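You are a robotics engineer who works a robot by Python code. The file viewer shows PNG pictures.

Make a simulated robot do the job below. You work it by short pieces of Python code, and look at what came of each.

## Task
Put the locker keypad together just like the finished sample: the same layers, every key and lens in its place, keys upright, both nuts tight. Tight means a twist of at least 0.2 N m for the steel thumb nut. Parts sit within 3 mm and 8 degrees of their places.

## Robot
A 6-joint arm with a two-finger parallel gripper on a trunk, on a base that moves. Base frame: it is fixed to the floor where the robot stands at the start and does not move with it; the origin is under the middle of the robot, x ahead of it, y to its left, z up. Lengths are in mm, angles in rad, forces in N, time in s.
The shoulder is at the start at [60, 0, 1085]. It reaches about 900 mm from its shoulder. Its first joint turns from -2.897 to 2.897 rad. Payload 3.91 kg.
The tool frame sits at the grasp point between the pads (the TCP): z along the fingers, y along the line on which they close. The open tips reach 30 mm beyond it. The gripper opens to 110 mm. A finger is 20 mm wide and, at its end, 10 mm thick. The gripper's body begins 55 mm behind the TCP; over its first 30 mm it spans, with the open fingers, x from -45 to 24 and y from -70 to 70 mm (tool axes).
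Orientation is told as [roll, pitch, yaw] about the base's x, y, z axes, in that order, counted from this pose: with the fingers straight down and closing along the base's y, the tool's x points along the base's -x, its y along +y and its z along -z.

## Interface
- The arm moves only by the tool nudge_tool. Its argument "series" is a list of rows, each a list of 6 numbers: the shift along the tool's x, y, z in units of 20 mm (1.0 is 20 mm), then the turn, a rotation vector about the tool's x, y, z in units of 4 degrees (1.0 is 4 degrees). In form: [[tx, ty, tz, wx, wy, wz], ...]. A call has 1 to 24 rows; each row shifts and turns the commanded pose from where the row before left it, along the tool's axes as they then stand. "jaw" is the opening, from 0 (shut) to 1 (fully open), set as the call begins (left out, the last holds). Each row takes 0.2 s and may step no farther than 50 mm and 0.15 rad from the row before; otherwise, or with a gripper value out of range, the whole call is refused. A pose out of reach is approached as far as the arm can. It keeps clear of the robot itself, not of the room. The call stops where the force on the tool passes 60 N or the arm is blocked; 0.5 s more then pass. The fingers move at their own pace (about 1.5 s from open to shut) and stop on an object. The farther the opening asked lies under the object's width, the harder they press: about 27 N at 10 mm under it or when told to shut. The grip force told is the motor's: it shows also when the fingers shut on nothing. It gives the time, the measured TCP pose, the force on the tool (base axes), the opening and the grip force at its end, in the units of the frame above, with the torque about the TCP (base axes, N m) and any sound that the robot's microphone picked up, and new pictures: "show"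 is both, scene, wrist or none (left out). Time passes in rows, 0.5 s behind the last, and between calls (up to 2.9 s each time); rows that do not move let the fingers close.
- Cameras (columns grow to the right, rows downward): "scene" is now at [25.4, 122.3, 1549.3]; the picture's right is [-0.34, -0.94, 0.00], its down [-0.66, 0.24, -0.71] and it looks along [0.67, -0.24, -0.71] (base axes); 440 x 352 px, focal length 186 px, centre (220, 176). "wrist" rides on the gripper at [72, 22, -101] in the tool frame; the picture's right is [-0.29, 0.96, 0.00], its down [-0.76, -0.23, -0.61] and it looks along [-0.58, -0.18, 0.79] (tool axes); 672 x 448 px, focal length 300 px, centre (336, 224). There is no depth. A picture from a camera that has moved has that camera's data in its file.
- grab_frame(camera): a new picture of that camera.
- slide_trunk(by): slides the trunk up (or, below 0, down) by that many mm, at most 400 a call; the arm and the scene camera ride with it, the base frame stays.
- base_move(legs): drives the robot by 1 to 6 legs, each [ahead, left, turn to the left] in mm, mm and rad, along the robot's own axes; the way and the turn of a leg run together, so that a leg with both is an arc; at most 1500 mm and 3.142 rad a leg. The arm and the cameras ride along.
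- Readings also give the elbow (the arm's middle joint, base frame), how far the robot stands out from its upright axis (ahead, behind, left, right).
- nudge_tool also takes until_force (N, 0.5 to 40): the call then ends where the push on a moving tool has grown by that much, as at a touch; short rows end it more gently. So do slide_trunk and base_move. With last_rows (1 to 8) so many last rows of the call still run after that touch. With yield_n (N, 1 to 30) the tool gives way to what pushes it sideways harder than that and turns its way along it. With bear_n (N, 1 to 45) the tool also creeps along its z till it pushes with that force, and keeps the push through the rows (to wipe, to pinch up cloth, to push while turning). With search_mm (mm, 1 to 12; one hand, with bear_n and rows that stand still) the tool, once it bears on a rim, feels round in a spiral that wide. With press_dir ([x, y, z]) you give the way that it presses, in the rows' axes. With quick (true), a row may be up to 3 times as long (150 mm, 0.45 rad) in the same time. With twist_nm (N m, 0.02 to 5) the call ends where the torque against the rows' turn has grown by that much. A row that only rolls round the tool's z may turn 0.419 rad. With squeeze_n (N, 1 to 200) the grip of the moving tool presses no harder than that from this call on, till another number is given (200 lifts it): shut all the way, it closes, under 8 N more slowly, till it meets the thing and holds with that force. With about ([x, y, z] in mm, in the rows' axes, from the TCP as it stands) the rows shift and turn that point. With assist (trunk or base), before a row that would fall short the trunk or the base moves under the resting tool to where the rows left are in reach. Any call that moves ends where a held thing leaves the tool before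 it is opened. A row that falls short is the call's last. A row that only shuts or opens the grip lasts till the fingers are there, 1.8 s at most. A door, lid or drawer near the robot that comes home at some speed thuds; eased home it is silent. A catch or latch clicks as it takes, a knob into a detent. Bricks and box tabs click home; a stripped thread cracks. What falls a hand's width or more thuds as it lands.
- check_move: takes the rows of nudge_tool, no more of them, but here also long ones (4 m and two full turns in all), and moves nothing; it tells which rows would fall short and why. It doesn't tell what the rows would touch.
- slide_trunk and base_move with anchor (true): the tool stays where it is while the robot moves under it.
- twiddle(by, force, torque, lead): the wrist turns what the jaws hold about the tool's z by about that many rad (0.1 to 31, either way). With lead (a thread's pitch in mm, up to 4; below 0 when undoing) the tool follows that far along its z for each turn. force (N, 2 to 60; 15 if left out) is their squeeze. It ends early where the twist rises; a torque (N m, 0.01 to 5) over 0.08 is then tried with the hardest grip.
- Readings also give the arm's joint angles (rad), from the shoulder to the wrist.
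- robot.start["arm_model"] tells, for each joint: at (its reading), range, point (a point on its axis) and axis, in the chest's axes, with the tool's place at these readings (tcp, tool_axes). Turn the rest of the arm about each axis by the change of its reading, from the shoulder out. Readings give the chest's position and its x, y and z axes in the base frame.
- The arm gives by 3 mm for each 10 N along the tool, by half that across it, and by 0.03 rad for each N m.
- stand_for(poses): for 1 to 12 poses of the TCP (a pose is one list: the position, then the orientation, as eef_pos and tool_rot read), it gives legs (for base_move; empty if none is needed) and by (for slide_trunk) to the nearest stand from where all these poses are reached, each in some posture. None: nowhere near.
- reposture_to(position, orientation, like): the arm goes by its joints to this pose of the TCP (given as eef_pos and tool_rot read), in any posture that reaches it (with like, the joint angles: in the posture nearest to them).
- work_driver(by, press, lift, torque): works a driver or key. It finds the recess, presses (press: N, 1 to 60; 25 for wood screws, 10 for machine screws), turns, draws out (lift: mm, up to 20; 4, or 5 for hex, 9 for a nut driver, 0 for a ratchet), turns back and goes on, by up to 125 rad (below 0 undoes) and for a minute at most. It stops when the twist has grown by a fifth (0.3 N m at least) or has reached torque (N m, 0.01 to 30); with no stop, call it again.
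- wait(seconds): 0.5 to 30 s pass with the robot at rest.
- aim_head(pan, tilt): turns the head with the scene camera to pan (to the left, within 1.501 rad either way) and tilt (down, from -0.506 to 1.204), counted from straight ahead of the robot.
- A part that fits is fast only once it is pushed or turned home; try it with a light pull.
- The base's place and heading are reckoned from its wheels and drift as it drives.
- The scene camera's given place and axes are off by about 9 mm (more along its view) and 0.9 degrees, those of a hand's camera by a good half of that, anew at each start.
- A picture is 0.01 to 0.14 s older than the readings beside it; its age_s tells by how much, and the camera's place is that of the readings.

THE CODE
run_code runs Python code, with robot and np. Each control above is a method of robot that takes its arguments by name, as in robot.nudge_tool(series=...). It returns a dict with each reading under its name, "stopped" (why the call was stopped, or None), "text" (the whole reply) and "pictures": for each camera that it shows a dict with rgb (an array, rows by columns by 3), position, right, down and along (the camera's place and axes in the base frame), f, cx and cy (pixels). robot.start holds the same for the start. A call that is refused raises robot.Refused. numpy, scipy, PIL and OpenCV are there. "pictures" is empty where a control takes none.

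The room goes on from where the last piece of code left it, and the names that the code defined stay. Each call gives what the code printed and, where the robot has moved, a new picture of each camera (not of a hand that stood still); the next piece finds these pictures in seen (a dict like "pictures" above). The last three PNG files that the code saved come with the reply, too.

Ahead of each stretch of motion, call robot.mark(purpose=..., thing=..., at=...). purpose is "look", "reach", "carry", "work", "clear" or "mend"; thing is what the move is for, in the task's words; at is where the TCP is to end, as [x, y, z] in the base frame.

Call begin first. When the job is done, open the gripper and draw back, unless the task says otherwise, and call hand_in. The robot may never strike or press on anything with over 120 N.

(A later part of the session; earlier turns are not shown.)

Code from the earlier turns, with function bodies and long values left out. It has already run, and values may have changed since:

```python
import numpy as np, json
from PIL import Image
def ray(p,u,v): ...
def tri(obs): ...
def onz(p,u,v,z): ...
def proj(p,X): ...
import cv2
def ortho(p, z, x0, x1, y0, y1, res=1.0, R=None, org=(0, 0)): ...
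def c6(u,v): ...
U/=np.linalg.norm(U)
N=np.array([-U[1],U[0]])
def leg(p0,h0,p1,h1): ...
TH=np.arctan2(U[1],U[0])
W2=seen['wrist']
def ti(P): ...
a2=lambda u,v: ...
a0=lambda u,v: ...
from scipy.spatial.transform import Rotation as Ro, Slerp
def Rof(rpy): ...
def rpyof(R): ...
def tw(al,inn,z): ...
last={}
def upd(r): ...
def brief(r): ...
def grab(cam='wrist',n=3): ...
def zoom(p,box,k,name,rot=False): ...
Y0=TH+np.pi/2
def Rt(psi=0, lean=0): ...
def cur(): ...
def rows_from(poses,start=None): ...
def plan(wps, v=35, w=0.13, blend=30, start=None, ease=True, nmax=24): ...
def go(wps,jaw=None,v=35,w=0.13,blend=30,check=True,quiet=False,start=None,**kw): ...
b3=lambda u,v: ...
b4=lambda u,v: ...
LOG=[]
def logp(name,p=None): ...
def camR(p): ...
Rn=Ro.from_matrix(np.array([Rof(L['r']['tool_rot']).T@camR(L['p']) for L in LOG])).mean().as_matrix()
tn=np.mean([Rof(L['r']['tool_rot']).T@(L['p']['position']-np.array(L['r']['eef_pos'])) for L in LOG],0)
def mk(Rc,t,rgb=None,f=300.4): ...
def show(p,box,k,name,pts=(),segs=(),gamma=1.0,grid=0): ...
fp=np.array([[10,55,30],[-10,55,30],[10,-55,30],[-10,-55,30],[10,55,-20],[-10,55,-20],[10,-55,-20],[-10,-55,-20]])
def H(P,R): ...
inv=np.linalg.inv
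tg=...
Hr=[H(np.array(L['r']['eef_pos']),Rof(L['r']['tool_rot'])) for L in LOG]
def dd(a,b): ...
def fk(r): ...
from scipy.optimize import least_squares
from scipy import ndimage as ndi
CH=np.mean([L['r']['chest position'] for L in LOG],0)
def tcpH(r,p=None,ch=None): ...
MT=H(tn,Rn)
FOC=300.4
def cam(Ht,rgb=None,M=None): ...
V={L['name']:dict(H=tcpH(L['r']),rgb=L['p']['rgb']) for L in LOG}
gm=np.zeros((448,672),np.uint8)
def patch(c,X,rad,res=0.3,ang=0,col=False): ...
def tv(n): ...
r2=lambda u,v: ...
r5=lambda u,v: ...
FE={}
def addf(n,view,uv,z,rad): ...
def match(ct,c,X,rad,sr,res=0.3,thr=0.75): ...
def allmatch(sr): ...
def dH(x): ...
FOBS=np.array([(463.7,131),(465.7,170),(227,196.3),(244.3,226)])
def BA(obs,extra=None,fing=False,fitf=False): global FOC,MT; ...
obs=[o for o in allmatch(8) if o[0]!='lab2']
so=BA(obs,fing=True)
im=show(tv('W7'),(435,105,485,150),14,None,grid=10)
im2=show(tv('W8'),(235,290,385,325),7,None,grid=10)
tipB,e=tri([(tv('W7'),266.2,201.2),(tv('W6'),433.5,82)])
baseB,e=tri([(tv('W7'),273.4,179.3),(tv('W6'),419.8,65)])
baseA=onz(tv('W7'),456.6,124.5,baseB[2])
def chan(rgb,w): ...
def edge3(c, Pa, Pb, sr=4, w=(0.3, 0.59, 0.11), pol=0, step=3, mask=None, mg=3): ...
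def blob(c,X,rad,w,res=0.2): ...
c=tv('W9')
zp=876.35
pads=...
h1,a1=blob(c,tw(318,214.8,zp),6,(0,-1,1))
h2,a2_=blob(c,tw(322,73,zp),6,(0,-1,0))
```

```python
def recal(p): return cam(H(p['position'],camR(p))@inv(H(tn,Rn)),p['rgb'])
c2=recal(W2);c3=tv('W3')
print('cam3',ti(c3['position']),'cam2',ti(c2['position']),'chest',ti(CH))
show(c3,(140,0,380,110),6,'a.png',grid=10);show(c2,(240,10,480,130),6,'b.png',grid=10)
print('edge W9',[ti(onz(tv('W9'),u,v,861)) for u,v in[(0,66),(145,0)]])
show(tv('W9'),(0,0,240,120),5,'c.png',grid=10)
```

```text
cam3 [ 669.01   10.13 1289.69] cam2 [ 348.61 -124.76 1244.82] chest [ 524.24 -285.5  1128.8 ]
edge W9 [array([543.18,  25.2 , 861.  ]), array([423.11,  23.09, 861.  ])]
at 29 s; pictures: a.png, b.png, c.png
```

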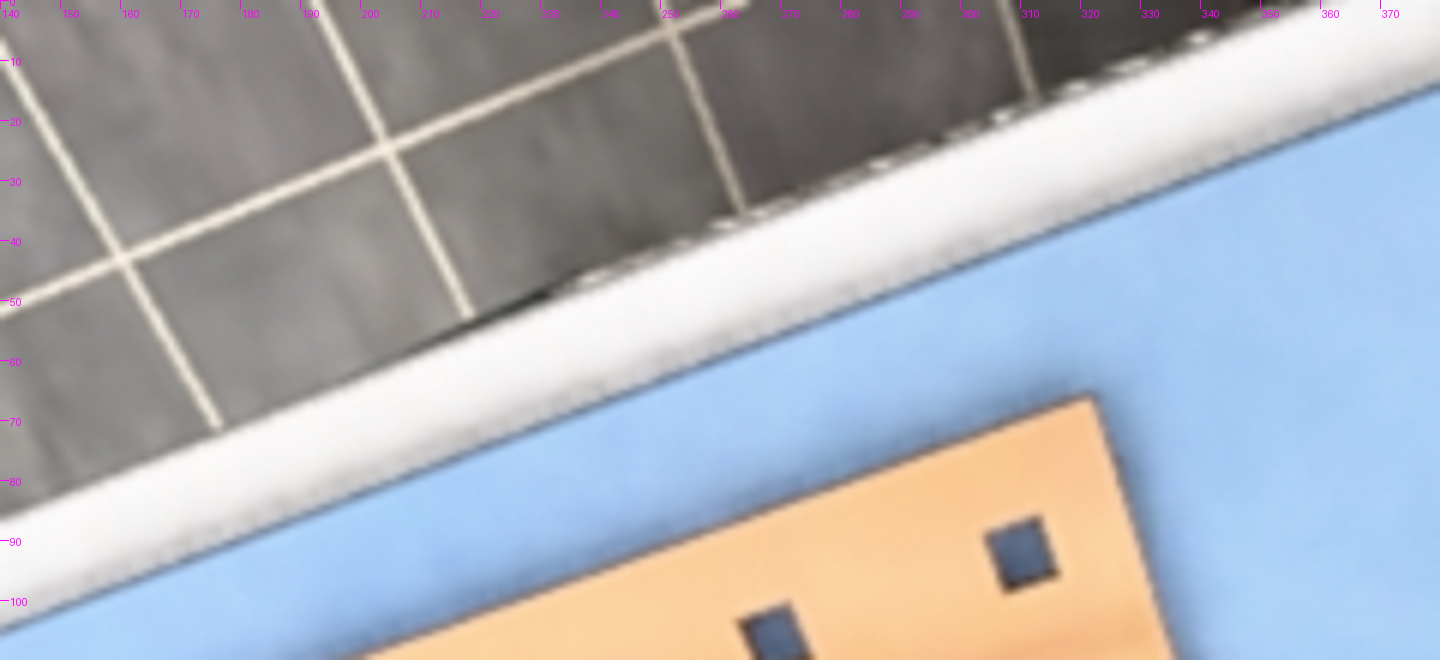

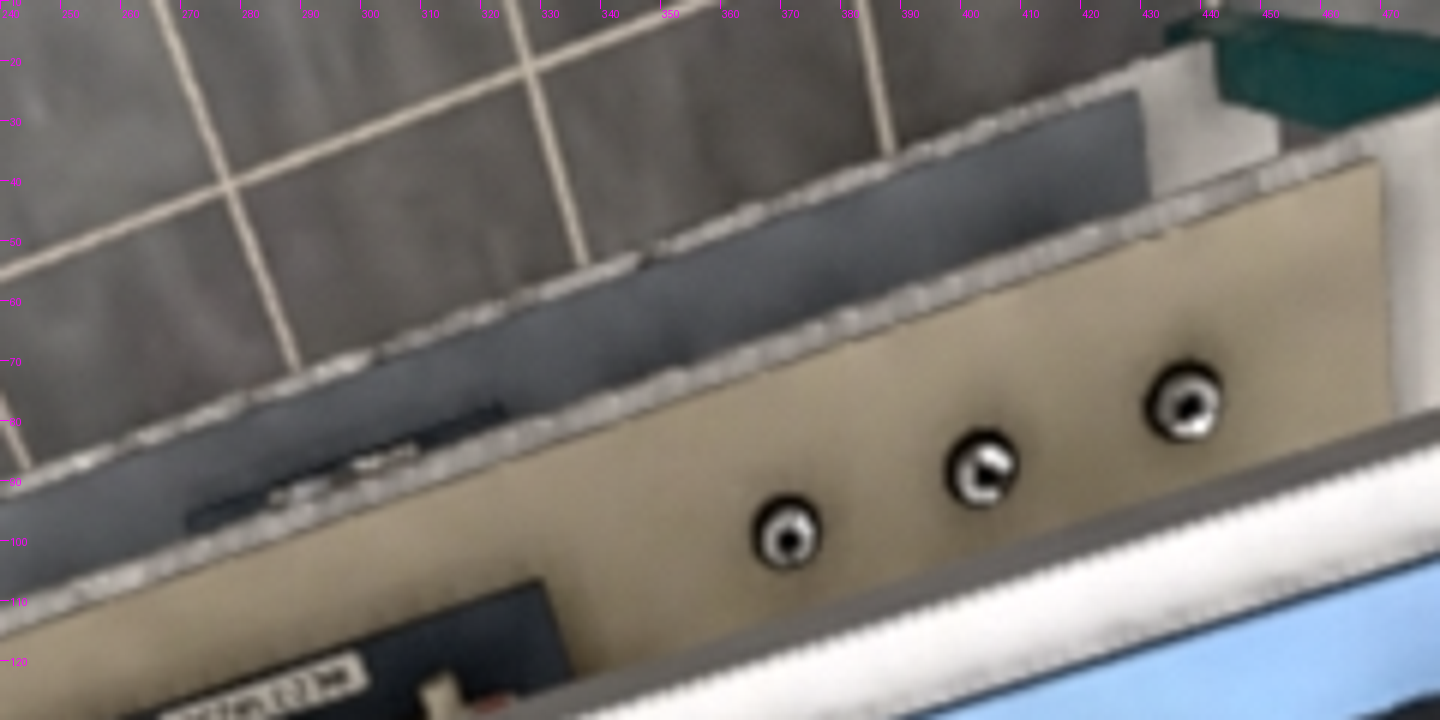

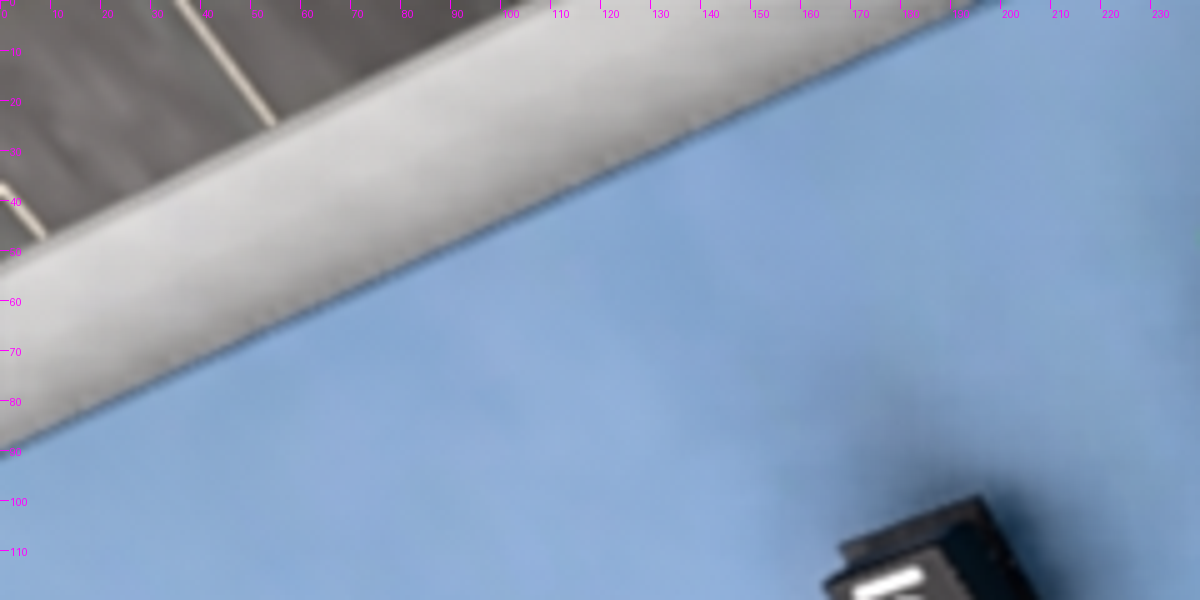

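```python
c3=tv('W3');c9=tv('W9')
print('table edge W9',[ti(onz(c9,u,v,860)) for u,v in[(0,52.5),(106,0)]])
print('table edge W3',[ti(onz(c3,u,v,860)) for u,v in[(140,85.5),(240,47),(356,1)]])
print('low shelf W3',[ti(onz(c3,u,v,150)) for u,v in[(238,45),(328,9.7),(340,5)]])
print('foot W3',ti(onz(c3,233,45.5,0)))
print('low shelf W2',[ti(onz(c2,u,v,135)) for u,v in[(240,89),(350,50),(436,18)]])
print('edge W2',[ti(onz(c2,u,v,860)) for u,v in[(390,129.5),(480,84.5)]])
print('foot W2',ti(onz(c2,434,14.5,0)),ti(onz(c2,178,111,0)))
```

```text
table edge W9 [array([536.52,  18.8 , 860.  ]), array([446.79,  15.98, 860.  ])]
table edge W3 [array([946.66,  27.21, 860.  ]), array([798.12,  23.54, 860.  ]), array([648.88,  18.65, 860.  ])]
low shelf W3 [array([1015.17,   38.71,  150.  ]), array([703.9 ,  29.86, 150.  ]), array([665.11,  28.77, 150.  ])]
foot W3 [1079.35   38.8     0.  ]
low shelf W2 [array([741.56,  23.73, 135.  ]), array([346.56,  16.23, 135.  ]), array([ 73.49,   7.18, 135.  ])]
edge W2 [array([320.85,  25.53, 860.  ]), array([208.85,   1.76, 860.  ])]
foot W2 [45.69 11.36  0.  ] [1069.39   47.17   -0.  ]
at 29 s; pictures: none, as the robot has not moved
```

```python
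def Hnow(): return tcpH(last)
def cur():
    M=Hnow();return M[:3,3],Ro.from_matrix(M[:3,:3]).as_matrix()
def rel(R):
    # yaw psi and tilt vector (about U, about N) of a tool orientation
    z=R[:,2];x=-R[:,0];return np.array([(np.arctan2(x[1],x[0])-Y0+np.pi)%(2*np.pi)-np.pi,z[:2]@U,z[:2]@N])
def brief(r):
    P,R=cur();f=np.array(r['wrist_force']);m=np.array(r['ft_torque'])
    print('t',r['time'],'T',ti(P),'psi,leanU,leanN %.4f %.4f %.4f'%tuple(rel(R)),'F(U,N,z)',np.array([f[:2]@U,f[:2]@N,f[2]]),'M',np.array([m[:2]@U,m[:2]@N,m[2]]),'gap',r['finger_gap'],r['finger_force'],'stop',r['stopped'],'q4 %.3f q7 %.2f'%(r['joint angles'][3],r['joint angles'][6]))
    known=('time','eef_pos','tool_rot','wrist_force','ft_torque','finger_gap','finger_force','joint angles','elbow','trunk travel','robot x','stands out','chest','head pan','joints allow')
    for l in r['text'].split('\n'):
        if not l.startswith(known): print('  |',l)
def snap(name,n=4):
    p=grab(n=n);Ht=Hnow();V[name]=dict(H=Ht,H0=Ht.copy(),rgb=p['rgb'],r=dict(last,pictures=None));return cam(Ht,p['rgb'])
def grip(mm,n=1,**kw):
    r=upd(robot.nudge_tool(series=[[0]*6]*n,jaw=mm/110,**kw));brief(r);return r
Pg=tw(320.3,137.9,902.8)
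robot.mark(purpose="reach",thing="green circuit board",at=[*Pg])
r=go([(Pg+[0,0,14],Rt(0.030))],v=25)
c=snap('P1')
pads1=np.array([[blob(c,pads[j,i],8,(1,0.3,-0.5))[0] for i in range(3)] for j in range(4)])
print((pads1-pads).reshape(-1,3)[:,:2].T)
print([tri([(tv('W9'),*proj(tv('W9'),a)),(c,*proj(c,b))])[0][2] for a,b in zip(pads.reshape(-1,3),pads1.reshape(-1,3))])
```

```text
t 30.9 T [321.12 136.81 916.09] psi,leanU,leanN 0.0300 -0.0005 0.0042 F(U,N,z) [ 0.06 -0.22  0.  ] M [0.01 0.02 0.01] gap 110.1 0.1 stop None q4 1.710 q7 0.48
[[-0.43 -0.46 -0.51 -0.42 -0.47 -0.52 -0.42 -0.5  -0.52 -0.42 -0.5  -0.53]
 [ 0.47  0.47  0.38  0.51  0.44  0.46  0.48  0.47  0.44  0.51  0.48  0.46]]
[np.float64(878.39761738564), np.float64(877.9429582378054), np.float64(877.0299442969729), np.float64(879.3836277804514), np.float64(878.2106701152326), np.float64(877.1451605826653), np.float64(881.1773530764834), np.float64(878.776394319418), np.float64(876.461920433503), np.float64(889.6113446264593), np.float64(876.8599302381729), np.float64(874.6597144082172)]
at 31 s; pictures: scene, wrist
```

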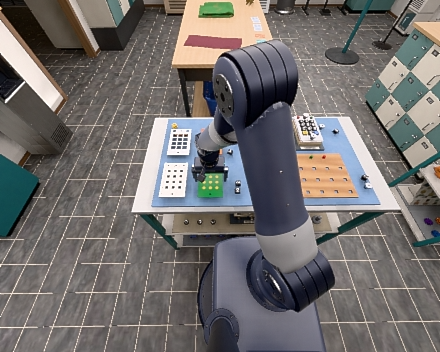

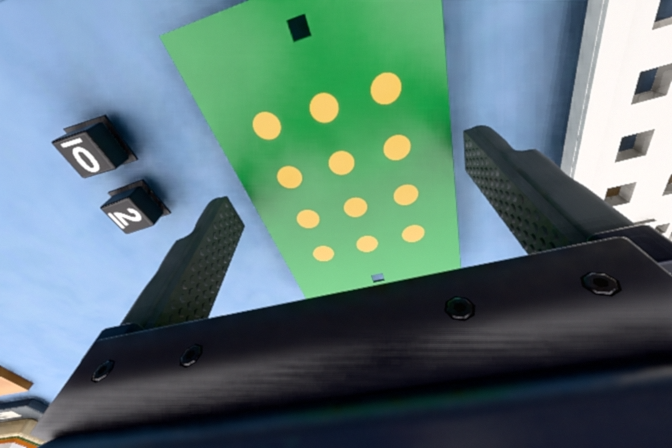

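```python
show(c,(40,100,190,245),7,'a.png',gamma=0.6,grid=10)
Pg=tw(319.9,138,902.8)
r=go([(Pg,Rt(0.030))],v=8,until_force=6)
if not r['stopped']:
    r=grip(94)
    c=snap('P2');show(c,(40,120,190,265),7,'b.png',gamma=0.6,grid=10)
```

```text
t 32.0 T [319.51 137.96 904.15] psi,leanU,leanN 0.0283 0.0008 -0.0065 F(U,N,z) [0.43 0.12 0.4 ] M [ 0.01 -0.01 -0.01] gap 110.1 0.1 stop None q4 1.695 q7 0.48
t 32.6 T [318.99 137.67 904.15] psi,leanU,leanN 0.0319 0.0018 -0.0060 F(U,N,z) [ 0.2  -0.55  0.2 ] M [0.02 0.01 0.01] gap 103.1 24.8 stop None q4 1.695 q7 0.48
  | mean force: [-0.01, 0.29, 0.26]
at 33 s; pictures: scene, wrist, a.png, b.png
```

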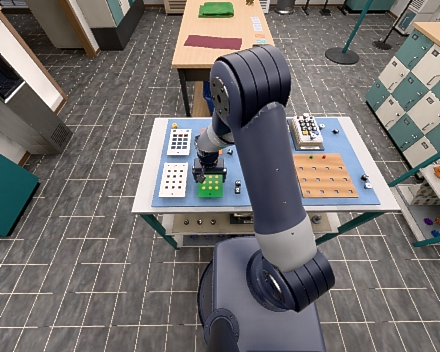

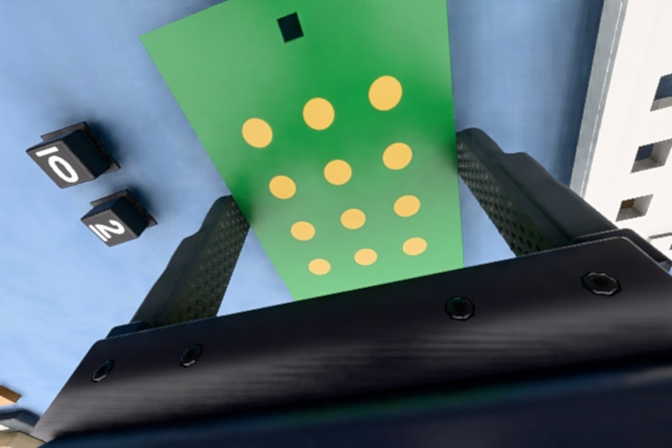

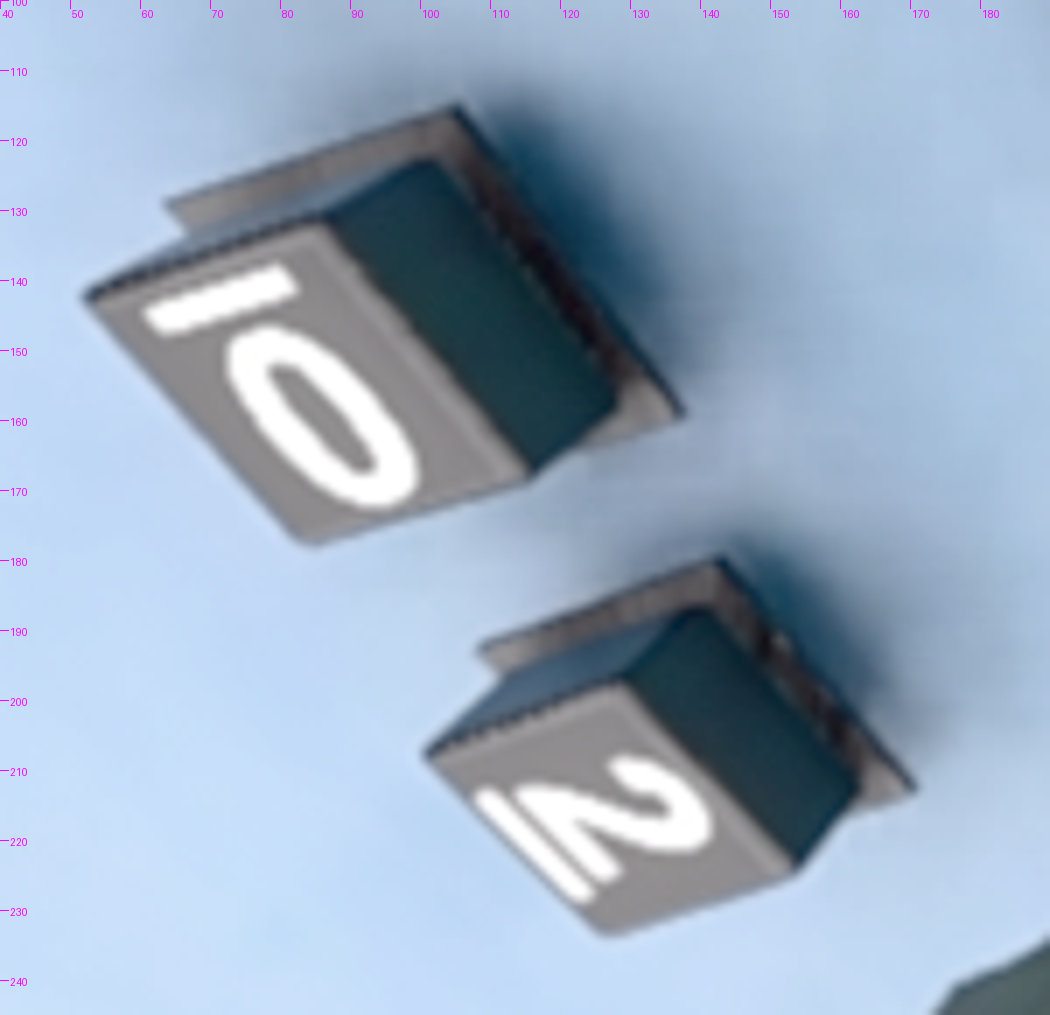

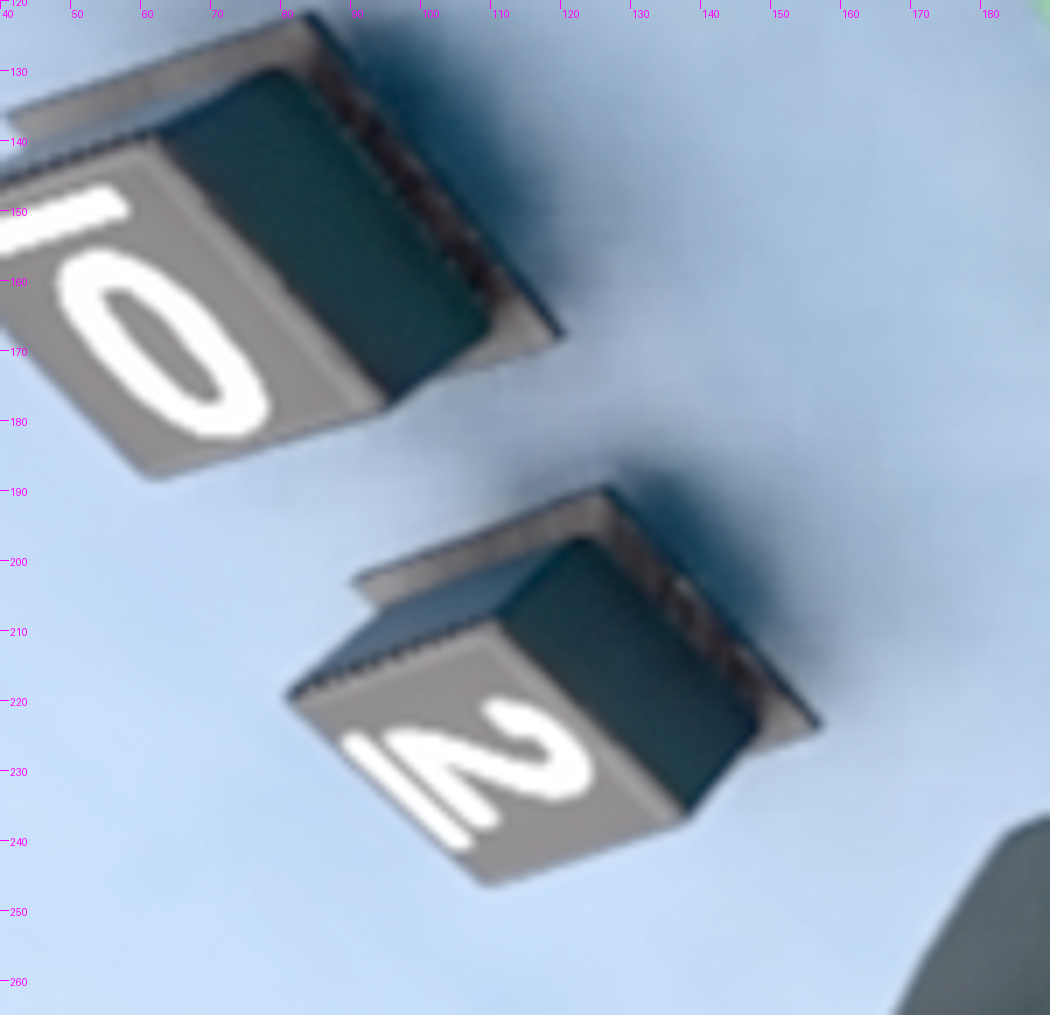

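```python
c=tv('P2')
im=show(c,(440,115,500,185),10,None,grid=10,gamma=0.7);im2=show(c,(205,185,265,255),10,None,grid=10,gamma=0.7)
cc=Image.new('RGB',(1200,700));cc.paste(im,(0,0));cc.paste(im2,(600,0));cc.save('a.png')
def fitline(c,Pa,Pb,z,**kw):
    e=edge3(c,Pa,Pb,**kw);X=np.array([ti(onz(c,u,v,z))[:2] for u,v in e]);return X
for vn in('W9','P1','P2'):
    c=tv(vn);o=[]
    for x0 in(-50.8,50.8):
        X=fitline(c,tw(320.1+x0+0.03*70,74,zp),tw(320.1+x0-0.03*60,204,zp),zp,w=(0,-1,1),sr=5);pf=np.polyfit(X[:,1]-144,X[:,0],1);o.append(pf)
    print(vn,o,o[1][1]-o[0][1])
def fkq(q,axes): return tcpH({'joint angles':q,'chest axes':axes})
def ik(Ht,q0,axes):
    idx=[0,1,3,4,5,6]
    def f(x):
        q=np.array(q0,float);q[idx]=x;d=dd(Ht,fkq(q,axes));return d*np.r_[1,1,1,.3,.3,.3]
    so=least_squares(f,np.array(q0,float)[idx]);return so.x
Ds=[inv(Hr[i])@H(*t) for i,t in enumerate(tg)]+[inv(tcpH(LOG[-1]['r']))@H(tw(320.3,137.9,916.8),Rt(0.03)),inv(V['P1']['H'])@H(tw(319.9,138,902.8),Rt(0.03))]
rs=[L['r'] for L in LOG]+[V['P1']['r'],V['P2']['r']]
Cs=[tcpH(rs[0])]
for D in Ds: Cs.append(Cs[-1]@D)
def ff(x): return np.concatenate([dd(Cs[0]@dH(x)@inv(Cs[0])@C_,tcpH(r_))*np.r_[1,1,1,.3,.3,.3] for C_,r_ in zip(Cs,rs)])
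x=least_squares(ff,np.zeros(6)).x;Cs=[Cs[0]@dH(x)@inv(Cs[0])@C_ for C_ in Cs]
qp=None
for C_,r_ in zip(Cs,rs):
    q=np.array(r_['joint angles'])[[0,1,3,4,5,6]];qc=ik(C_,r_['joint angles'],r_['chest axes'])
    print(dd(C_,tcpH(r_)),'qerr',1000*(q-qc),'dq',None if qp is None else q-qp);qp=q
```

```text
W9 [array([ -0.03, 268.35]), array([ -0.03, 371.67])] 103.31927914157018
P1 [array([ -0.03, 268.15]), array([ -0.03, 371.11])] 102.95908539913228
P2 [array([ -0.03, 267.76]), array([ -0.03, 370.28])] 102.52348413900876
[-0.33 -0.17 -0.22  0.11 -1.63 -1.1 ] qerr [-1.   -0.81  2.2  -1.6  -2.03  2.65] dq None
[-0.13  0.44 -0.77 -2.2  -0.24 -6.08] qerr [ -0.41   6.17 -10.26  -0.15   7.9    4.42] dq [-0.32  0.4  -0.56 -0.3   0.11  1.95]
[-0.83 -0.43 -0.18  1.85  3.09  2.13] qerr [-0.3  -3.34  7.25  3.16 -5.99 -1.94] dq [-0.06 -0.06  0.02  0.24  0.01 -0.77]
[-0.09 -1.38  0.6   0.66  4.48  0.36] qerr [ 0.8  -8.93 16.2   4.3  -8.74 -1.51] dq [-0.15  0.06 -0.12  0.06  0.15 -0.65]
[-0.35 -0.36  1.42 -2.63 -1.46 -0.43] qerr [-1.02 -1.14 -2.86 -0.41  6.99  1.59] dq [-0.19 -0.46  0.85 -0.01 -0.38  0.2 ]
[ 0.09  1.43 -0.25 -0.65 -1.47  0.15] qerr [ 2.15  3.12 -4.38 -0.92  2.71 -1.69] dq [-0.33 -0.23  0.49  0.01 -0.27  0.33]
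[ 1.23  0.47 -0.98  3.4  -0.2   0.11] qerr [ 1.81  0.94  3.29 -3.91 -6.69  1.19] dq [ 0.    0.21 -0.03 -0.   -0.19 -0.03]
[ 0.41  0.01  0.37 -2.09 -3.15  2.05] qerr [ 0.24 -0.2  -1.68 -1.81  5.51 -0.81] dq [-0.    0.03 -0.01  0.01 -0.01 -0.  ]
at 33 s; pictures: a.png
```

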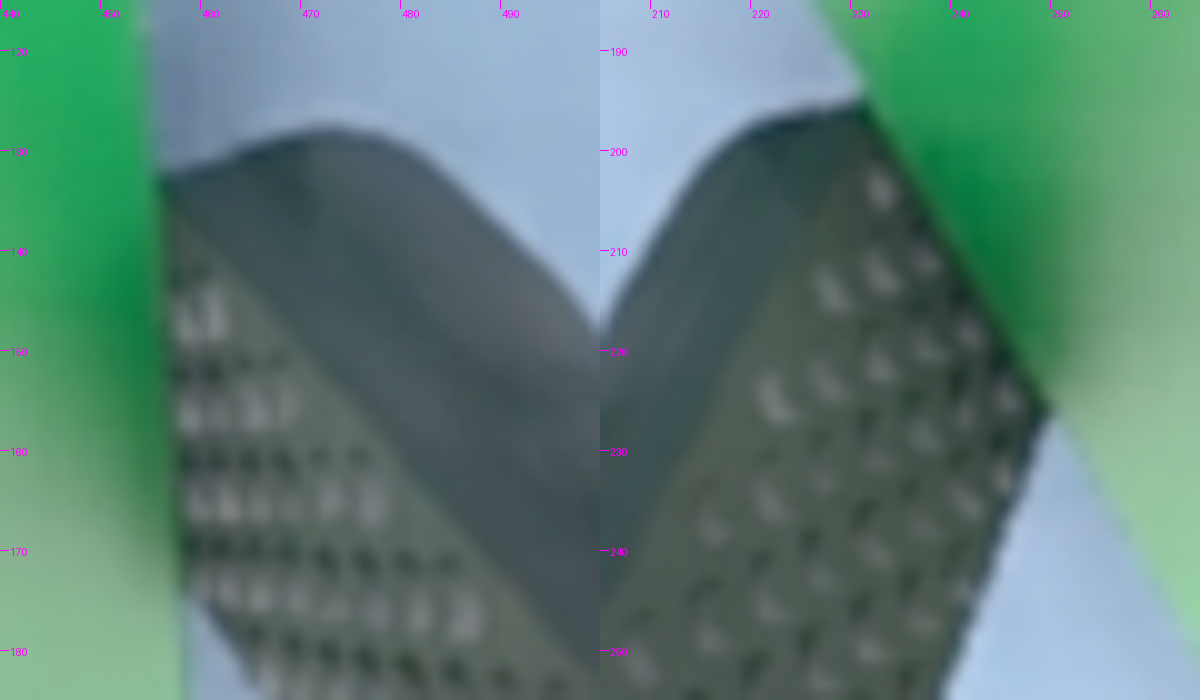

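```python
U3=np.r_[U,0];N3=np.r_[N,0];Z3=np.array([0,0,1.])
def side(R,a): return Ro.from_rotvec(U3*a).as_matrix()@R
sA=tw(453.25,469.2,890.2);sB=tw(593.6,471.95,890.2)
def mkHF(a,b):
    y=(a-b)/np.linalg.norm(a-b);return H((a+b)/2,np.stack([np.cross(y,Z3),y,Z3],1))
HF=mkHF(sA,sB);FA=np.arctan2((sB-sA)@N3,(sB-sA)@U3);print(FA)
CMD=[Cs[-1].copy(),8.0]   # estimate of the commanded pose, and its weight
HIST=[]
def send(poses,jaw=None,check=True,quiet=False,learn=True,**kw):
    st=(CMD[0][:3,3].copy(),CMD[0][:3,:3].copy());rows=rows_from(poses,st)
    assert len(rows)<=24,len(rows)
    if check:
        t=robot.check_move(series=rows)['text']
        if not t.startswith('every row'): raise RuntimeError(t)
    if jaw is not None: kw['jaw']=float(jaw)/110
    r=upd(robot.nudge_tool(series=rows,**kw));Ht=Hnow()
    if r['stopped'] or 'bear_n' in kw or 'yield_n' in kw: CMD[0]=Ht.copy();CMD[0][:3,:3]=Ro.from_matrix(Ht[:3,:3]).as_matrix();CMD[1]=1.0;e=None
    else:
        C_=H(*poses[-1]);e=dd(C_,Ht);HIST.append((e,np.array(r['joint angles'])))
        if learn:
            CMD[1]=min(CMD[1]+1,8);k=1/CMD[1];C_=H(C_[:3,3]+k*e[:3],Ro.from_rotvec(k*e[3:]/1000).as_matrix()@C_[:3,:3])
        CMD[0]=C_
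    if not quiet:
        brief(r)
        if e is not None: print('  err UNz',np.r_[e[:2]@U,e[:2]@N,e[2]],'rot',np.r_[e[3:5]@U,e[3:5]@N,e[5]])
    return r
def cmd(): return CMD[0][:3,3].copy(),CMD[0][:3,:3].copy()
def go(wps,jaw=None,v=35,w=0.13,blend=30,**kw): return send(plan(wps,v,w,blend,start=cmd()),jaw=jaw,**kw)
def grip(mm,n=1,**kw): return send([cmd()]*n,jaw=mm,check=False,learn=False,**kw)
P,R=cmd();Rp=side(Rt(np.pi/2+FA),0.015);Pp=tw(529.5,470.2,957)
robot.mark(purpose="carry",thing="green circuit board",at=[*tw(529.5,470.2,921)])
r=go([(P+[0,0,60],R),(tw(500,440,975),side(Rt(np.pi/2*0.95),0.012)),(Pp,Rp)],v=32,blend=25)
c=snap('P3');show(c,(120,0,520,320),3,'a.png')
```

```text
0.01959136554703546
t 36.4 T [530.66 471.64 955.62] psi,leanU,leanN 1.5882 -0.0015 0.0174 F(U,N,z) [-0.18  0.14  1.  ] M [-0.02 -0.04 -0.01] gap 103.2 24.7 stop None q4 0.131 q7 -1.60
  err UNz [ 1.16  1.44 -1.38] rot [ 2.39  1.58 -2.16]
at 36 s; pictures: scene, wrist, a.png
```

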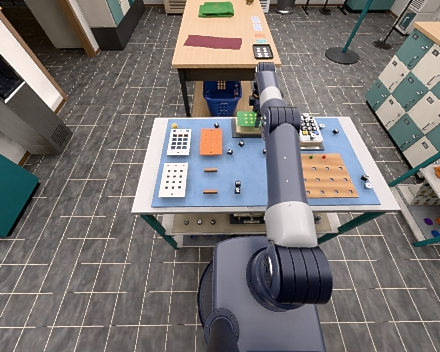

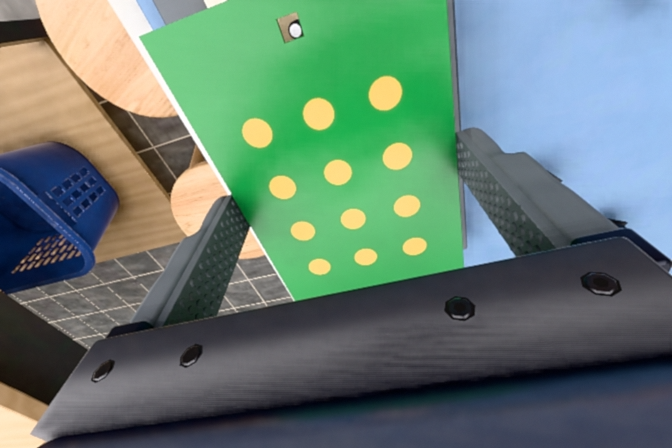

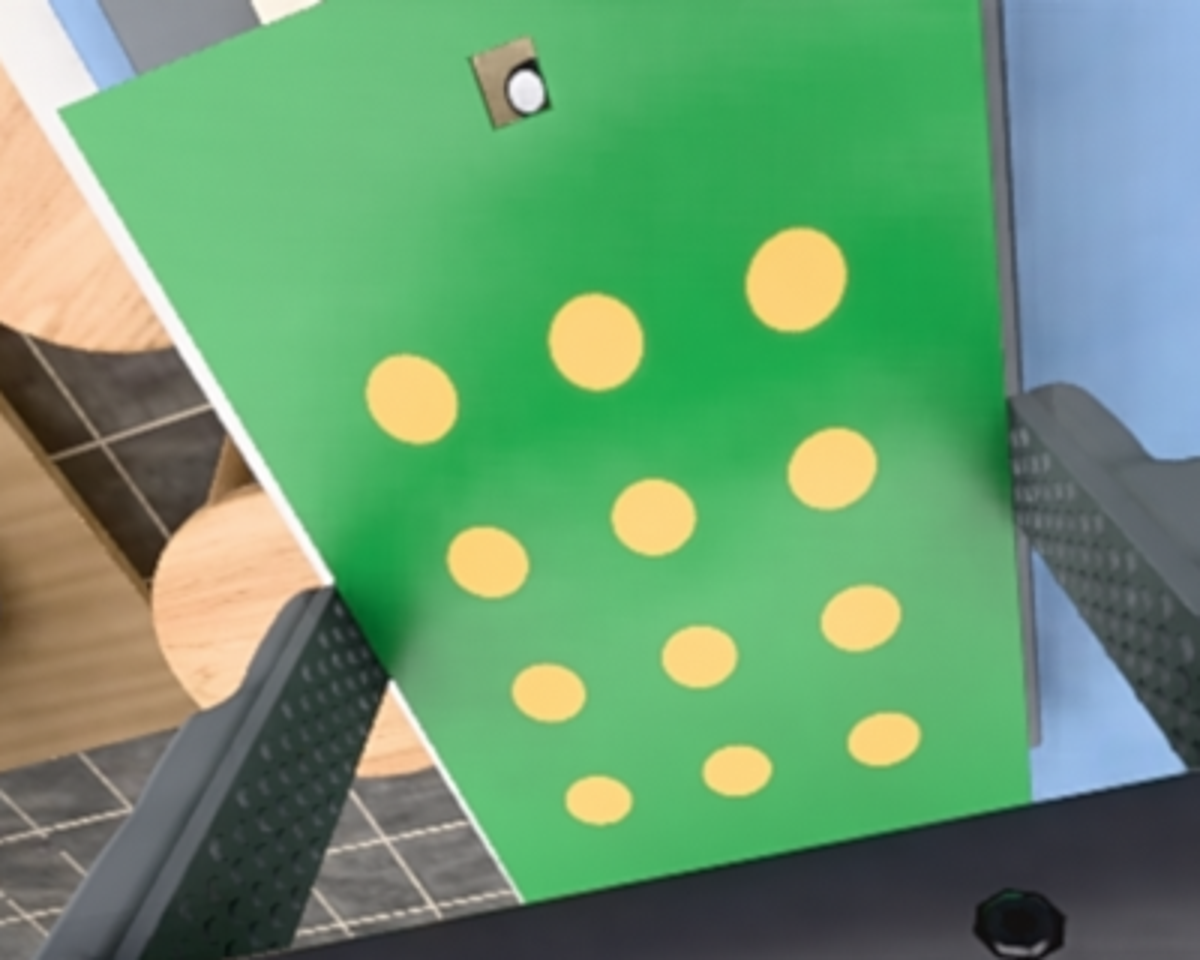

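```python
def ppatch(c,Hp,xy,rad,res=0.15):
    g=np.arange(-rad,rad+1e-6,res);Xg,Yg=np.meshgrid(g,g)
    P=Hp[:3,3]+(xy[0]+Xg)[...,None]*Hp[:3,0]+(xy[1]-Yg)[...,None]*Hp[:3,1]
    uv=proj(c,P).astype(np.float32)-0.5
    return cv2.remap(c['rgb'].astype(np.float32),uv[...,0],uv[...,1],cv2.INTER_CUBIC)
def ap(Hm,p): return np.asarray(p,float)@Hm[:3,:3].T+Hm[:3,3]
def pblob(c,Hp,xy,rad,w,res=0.15):
    g=ppatch(c,Hp,xy,rad,res)@np.array(w,np.float32)
    lo,hi=np.percentile(g,15),np.percentile(g,95);wt=np.clip((g-lo)/(hi-lo)*3-1,0,1)
    lab,_=ndi.label(wt>0.02);k=np.bincount(lab[lab>0].ravel(),weights=wt[lab>0]).argmax();wt=wt*(lab==k)
    j,i=ndi.center_of_mass(wt);n=(g.shape[0]-1)/2
    return np.array([xy[0]+res*(i-n),xy[1]-res*(j-n),0])
def pnp(c,Hp,pts,uv,sig=None):
    def f(x):
        e=(proj(c,ap(Hp@dH(x),pts))-uv).ravel()/0.15
        return e if sig is None else np.r_[e,x/np.array(sig)]
    so=least_squares(f,np.zeros(6));return Hp@dH(so.x),np.sqrt((f(so.x)[:2*len(pts)]**2).mean())*0.15
GR=np.array([[27.0*i,27.0*(1.5-j),0] for j in range(4) for i in(-1,0,1)])
def fitpcb(c,Hp):
    for it in range(2):
        uv=np.array([proj(c,ap(Hp,pblob(c,Hp,g,8,(1,0.3,-0.5)))) for g in GR]);Hp,e=pnp(c,Hp,GR,uv)
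    return Hp,e
H0p=H(tw(320.1,143.9,zp),Ro.from_rotvec([0,0,TH+0.03]).as_matrix())
Hp2,e=fitpcb(tv('P2'),H0p);print(e,ti(Hp2[:3,3]),Ro.from_matrix(Hp2[:3,:3]).as_euler('xyz')*1000)
G=inv(V['P2']['H'])@Hp2;c=tv('P3')
Hp3,e=fitpcb(c,V['P3']['H']@G);G=inv(V['P3']['H'])@Hp3;print(e,G[:3,3],Ro.from_matrix(inv(HF)[:3,:3]@Hp3[:3,:3]).as_rotvec()*1000,ap(inv(HF),Hp3[:3,3]))
im=ppatch(c,Hp3,(0,-70.5),8,0.025);Image.fromarray(im.clip(0,255).astype(np.uint8)).save('a.png')
show(c,(270,5,315,50),20,'b.png',grid=5,pts=[proj(c,sB+[0,0,30.5]),*proj(c,ap(Hp3,[[i*3.25,-70.5+j*3.25,0] for i in(-1,1) for j in(-1,1)]))])
```

```text
0.04086342343910491 [319.28 144.1  875.31] [ -1.11  -0.19 227.15]
0.04500330834658306 [-6.65 -0.45 28.83] [  4.86 -15.97  -2.48] [ 1.89 -0.57 36.61]
at 36 s; pictures: a.png, b.png
```

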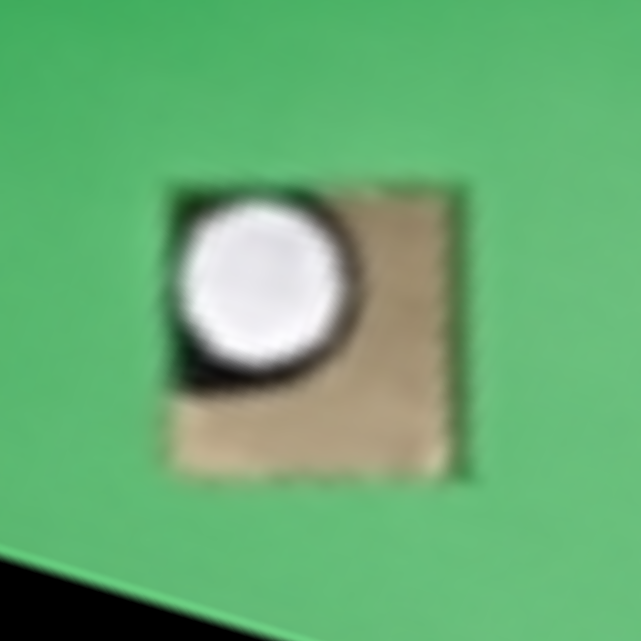

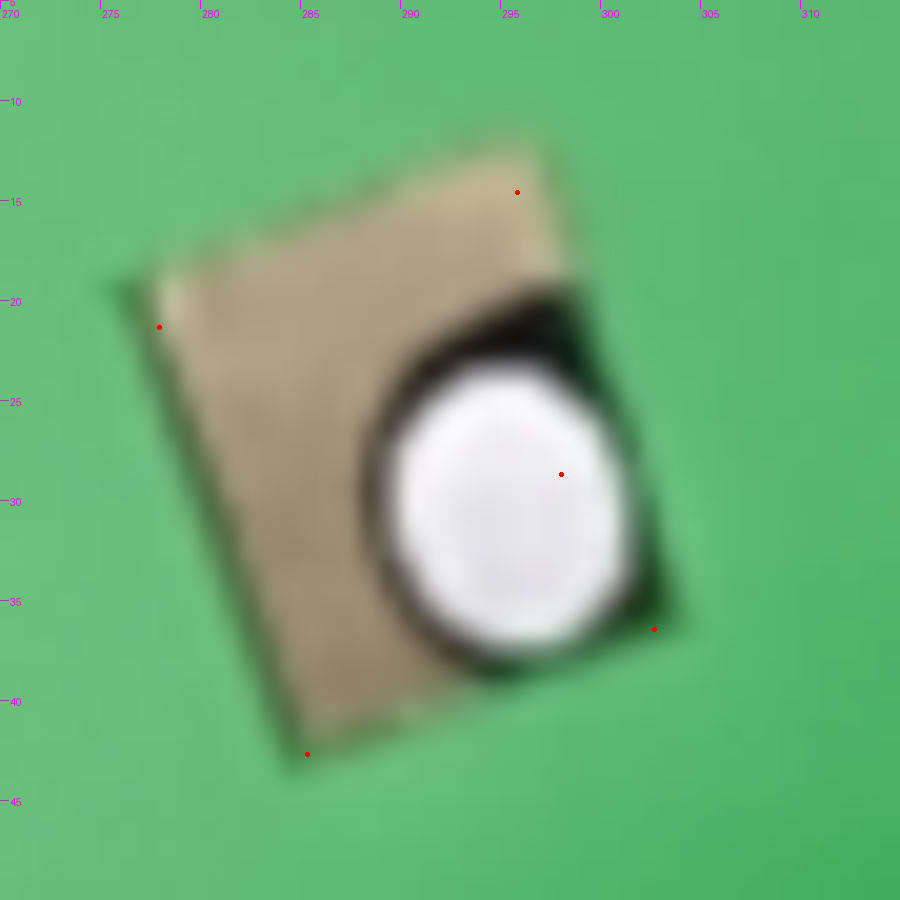

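```python
P,R=cmd();print(ti(P))
Q=tw(529.5,469.9,P[2])
r=go([(Q-[0,0,4],R),(tw(529.5,469.9,924),R),(tw(529.5,469.9,918),R)],v=5,blend=1,until_force=4)
c=snap('P4');Hp4,e=fitpcb(c,V['P4']['H']@G);print(e,(inv(V['P4']['H'])@Hp4)[:3,3],Ro.from_matrix(inv(HF)[:3,:3]@Hp4[:3,:3]).as_rotvec()*1000,ap(inv(HF),Hp4[:3,3]))
```

```text
[529.64 470.38 956.83]
t 37.9 T [530.02 469.37 943.18] psi,leanU,leanN 1.5891 -0.0015 0.0171 F(U,N,z) [-0.57  2.76  0.4 ] M [ 0.09 -0.01  0.06] gap 103.2 24.4 stop stopped in row 5: the force on the tool changed by as much as was asked; the commanded pose now lies on the row's line, as far along as the tool got q4 0.178 q7 -1.60
  | stopped in row 5: the force on the tool changed by as much as was asked; the commanded pose now lies on the row's line, as far along as the tool got
0.04860978395782498 [-6.65 -0.47 28.83] [  2.62 -15.64  -1.65] [-0.36  0.12 24.17]
at 38 s; pictures: scene, wrist
```

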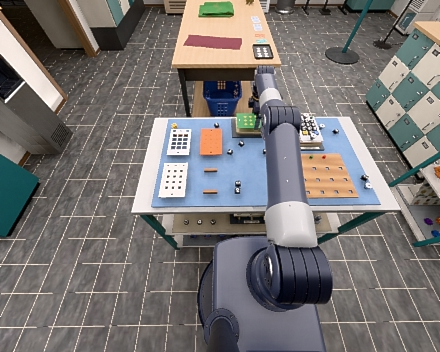

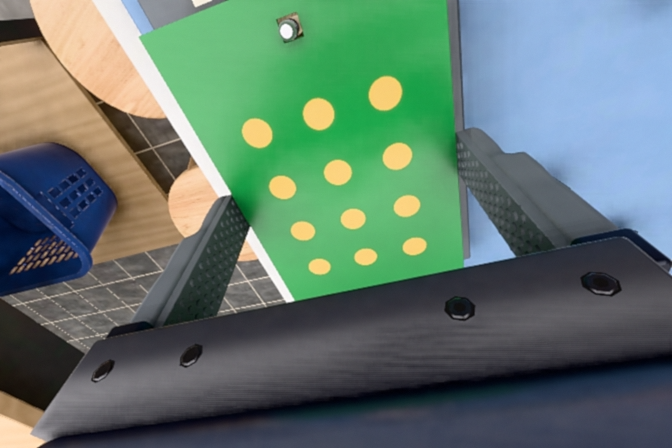

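```python
sA=sA+0.85*N3;sB=sB+0.85*N3;HF=mkHF(sA,sB)
P,R=cmd();print(ti(P))
CMD[0]=H(tw(529.6,469.7,943.3),Rp);CMD[1]=4
r=go([(tw(529.7,470.7,940),Rp),(tw(529.7,470.7,918),Rp)],v=4,blend=1,until_force=5)
c=snap('P5');Hp5,e=fitpcb(c,V['P5']['H']@G);print(e,(inv(V['P5']['H'])@Hp5)[:3,3],Ro.from_matrix(inv(HF)[:3,:3]@Hp5[:3,:3]).as_rotvec()*1000,ap(inv(HF),Hp5[:3,3]))
```

```text
[530.02 469.37 943.18]
t 39.3 T [530.03 470.58 938.64] psi,leanU,leanN 1.5871 -0.0016 0.0164 F(U,N,z) [ 0.14 -0.33 -0.3 ] M [-0.02 -0.01  0.03] gap 103.2 24.4 stop stopped in row 5: the force on the tool changed by as much as was asked; the commanded pose now lies on the row's line, as far along as the tool got q4 0.157 q7 -1.60
  | stopped in row 5: the force on the tool changed by as much as was asked; the commanded pose now lies on the row's line, as far along as the tool got
0.04918431769131536 [-6.66 -0.45 28.85] [ -2.54 -15.24  -3.55] [-0.02  0.11 19.61]
at 39 s; pictures: scene, wrist
```

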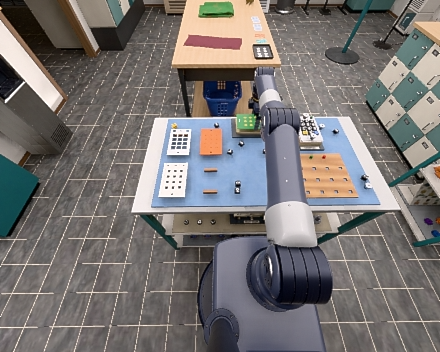

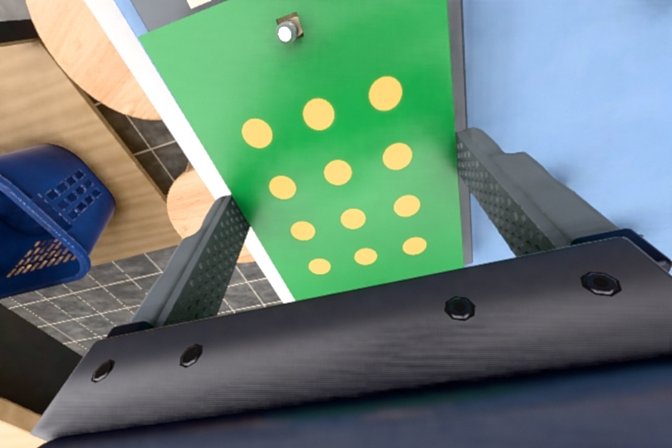

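```python
CMD[0]=H(tw(529.7,470.7,938.6),Rp);CMD[1]=4
r=go([(tw(529.7,470.7,919),Rp)],v=3,blend=1,until_force=8)
c=snap('P6');Hp5,e=fitpcb(c,V['P6']['H']@G);print(e,(inv(V['P6']['H'])@Hp5)[:3,3],Ro.from_matrix(inv(HF)[:3,:3]@Hp5[:3,:3]).as_rotvec()*1000,ap(inv(HF),Hp5[:3,3]))
```

```text
t 40.5 T [529.95 470.3  937.92] psi,leanU,leanN 1.5872 -0.0016 0.0144 F(U,N,z) [ 0.29 -0.06 -1.1 ] M [-0.01 -0.01  0.01] gap 103.2 25.1 stop stopped in row 3: the force on the tool changed by as much as was asked; the commanded pose now lies on the row's line, as far along as the tool got q4 0.155 q7 -1.60
  | stopped in row 3: the force on the tool changed by as much as was asked; the commanded pose now lies on the row's line, as far along as the tool got
0.04857305413904966 [-6.66 -0.45 28.85] [ -2.35 -13.31  -3.44] [-0.36  0.2  18.88]
at 41 s; pictures: scene, wrist
```

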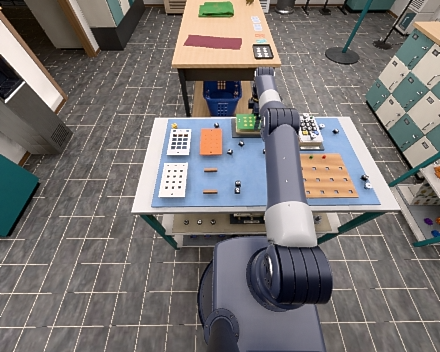

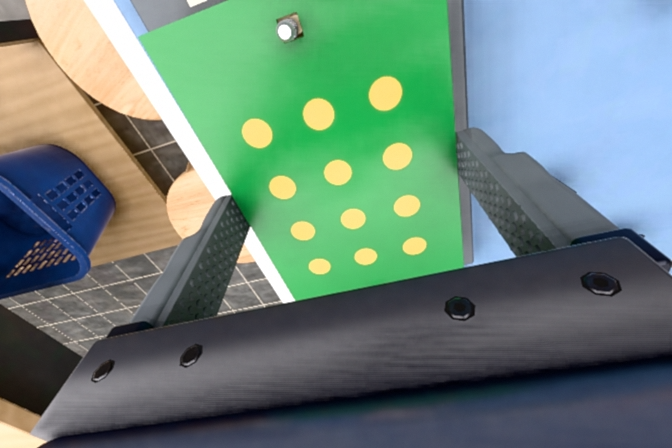

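```python
ims=[]
for vn in('P4','P5','P6'):
    c=tv(vn);Hp,_=fitpcb(c,V[vn]['H']@G);ims.append(ppatch(c,Hp,(0,-70.5),7,0.03))
Image.fromarray(np.hstack(ims).clip(0,255).astype(np.uint8)).save('a.png')
c=tv('W6');ax=[proj(c,sB-0.85*N3+[0,0,h]) for h in range(0,35,5)]
show(c,(405,50,450,95),20,'b.png',pts=ax,grid=5)
print(last['text'])
```

```text
time: 40.5
eef_pos: [926.3, 105.0, 937.1]
tool_rot: [-0.016, -0.001, -2.928]
wrist_force: [0.3, 0.0, -1.1]
ft_torque: [-0.01, -0.01, 0.01]
finger_gap: 103.2
finger_force: 25.1
joint angles: [0.023, 1.475, 0.0, 0.155, 0.002, 1.496, -1.597]
elbow: [991.3, -227.1, 1197.2]
joints allow a turn about the tool's z of: [4.538, -1.396]
trunk travel left (down, up): [-569.0, 21.0]
robot x, y, heading: [1068.6, -642.0, 1.782]
stands out: [825.0, 296.0, 296.0, 296.0]
chest position: [1068.6, -636.8, 1128.4]
chest axes: [[-0.2072, 0.9783, -0.0015], [-0.9783, -0.2072, -0.0004], [-0.0007, 0.0014, 1.0]]
head pan, tilt: [-0.002, 1.002]
stopped in row 3: the force on the tool changed by as much as was asked; the commanded pose now lies on the row's line, as far along as the tool got
at 41 s; pictures: a.png, b.png
```

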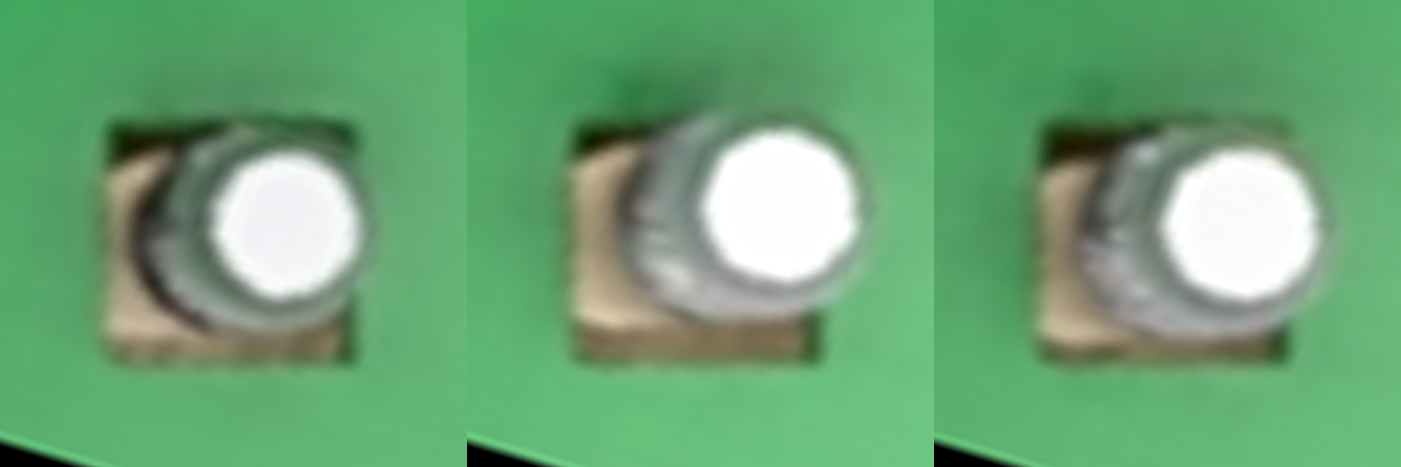

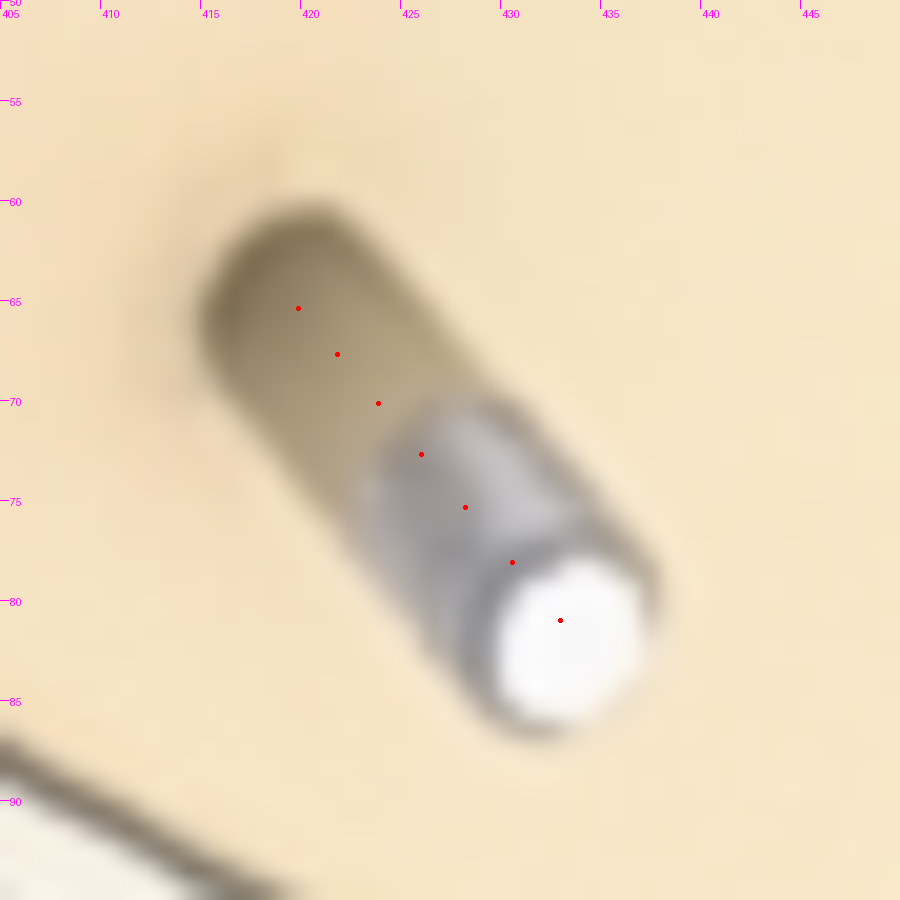

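```python
CMD[0]=H(tw(529.7,470.7,937.9),Rp);CMD[1]=4
Q=tw(529.7,470.7,935.4)
r=send([(Q+[0,0,1.2],Rp),(Q,Rp),(Q,Rp),(Q,Rp),(Q,Rp)],learn=False)
c=snap('P7');Hp5,e=fitpcb(c,V['P7']['H']@G);print(e,(inv(V['P7']['H'])@Hp5)[:3,3],Ro.from_matrix(inv(HF)[:3,:3]@Hp5[:3,:3]).as_rotvec()*1000,ap(inv(HF),Hp5[:3,3]))
Image.fromarray(ppatch(c,Hp5,(0,-70.5),7,0.03).clip(0,255).astype(np.uint8)).save('a.png')
```

```text
t 41.6 T [530.04 471.3  936.81] psi,leanU,leanN 1.5871 -0.0015 0.0184 F(U,N,z) [-0.17 -1.39 -0.7 ] M [-0.05  0.01 -0.02] gap 103.2 24.4 stop None q4 0.152 q7 -1.60
  | mean force: [0.04, -0.13, -0.68]
  err UNz [0.34 0.6  1.41] rot [ 3.39  1.6  -3.33]
0.04896016388895615 [-6.66 -0.45 28.85] [ -2.51 -17.2   -3.56] [ 0.75  0.09 17.79]
at 42 s; pictures: scene, wrist, a.png
```

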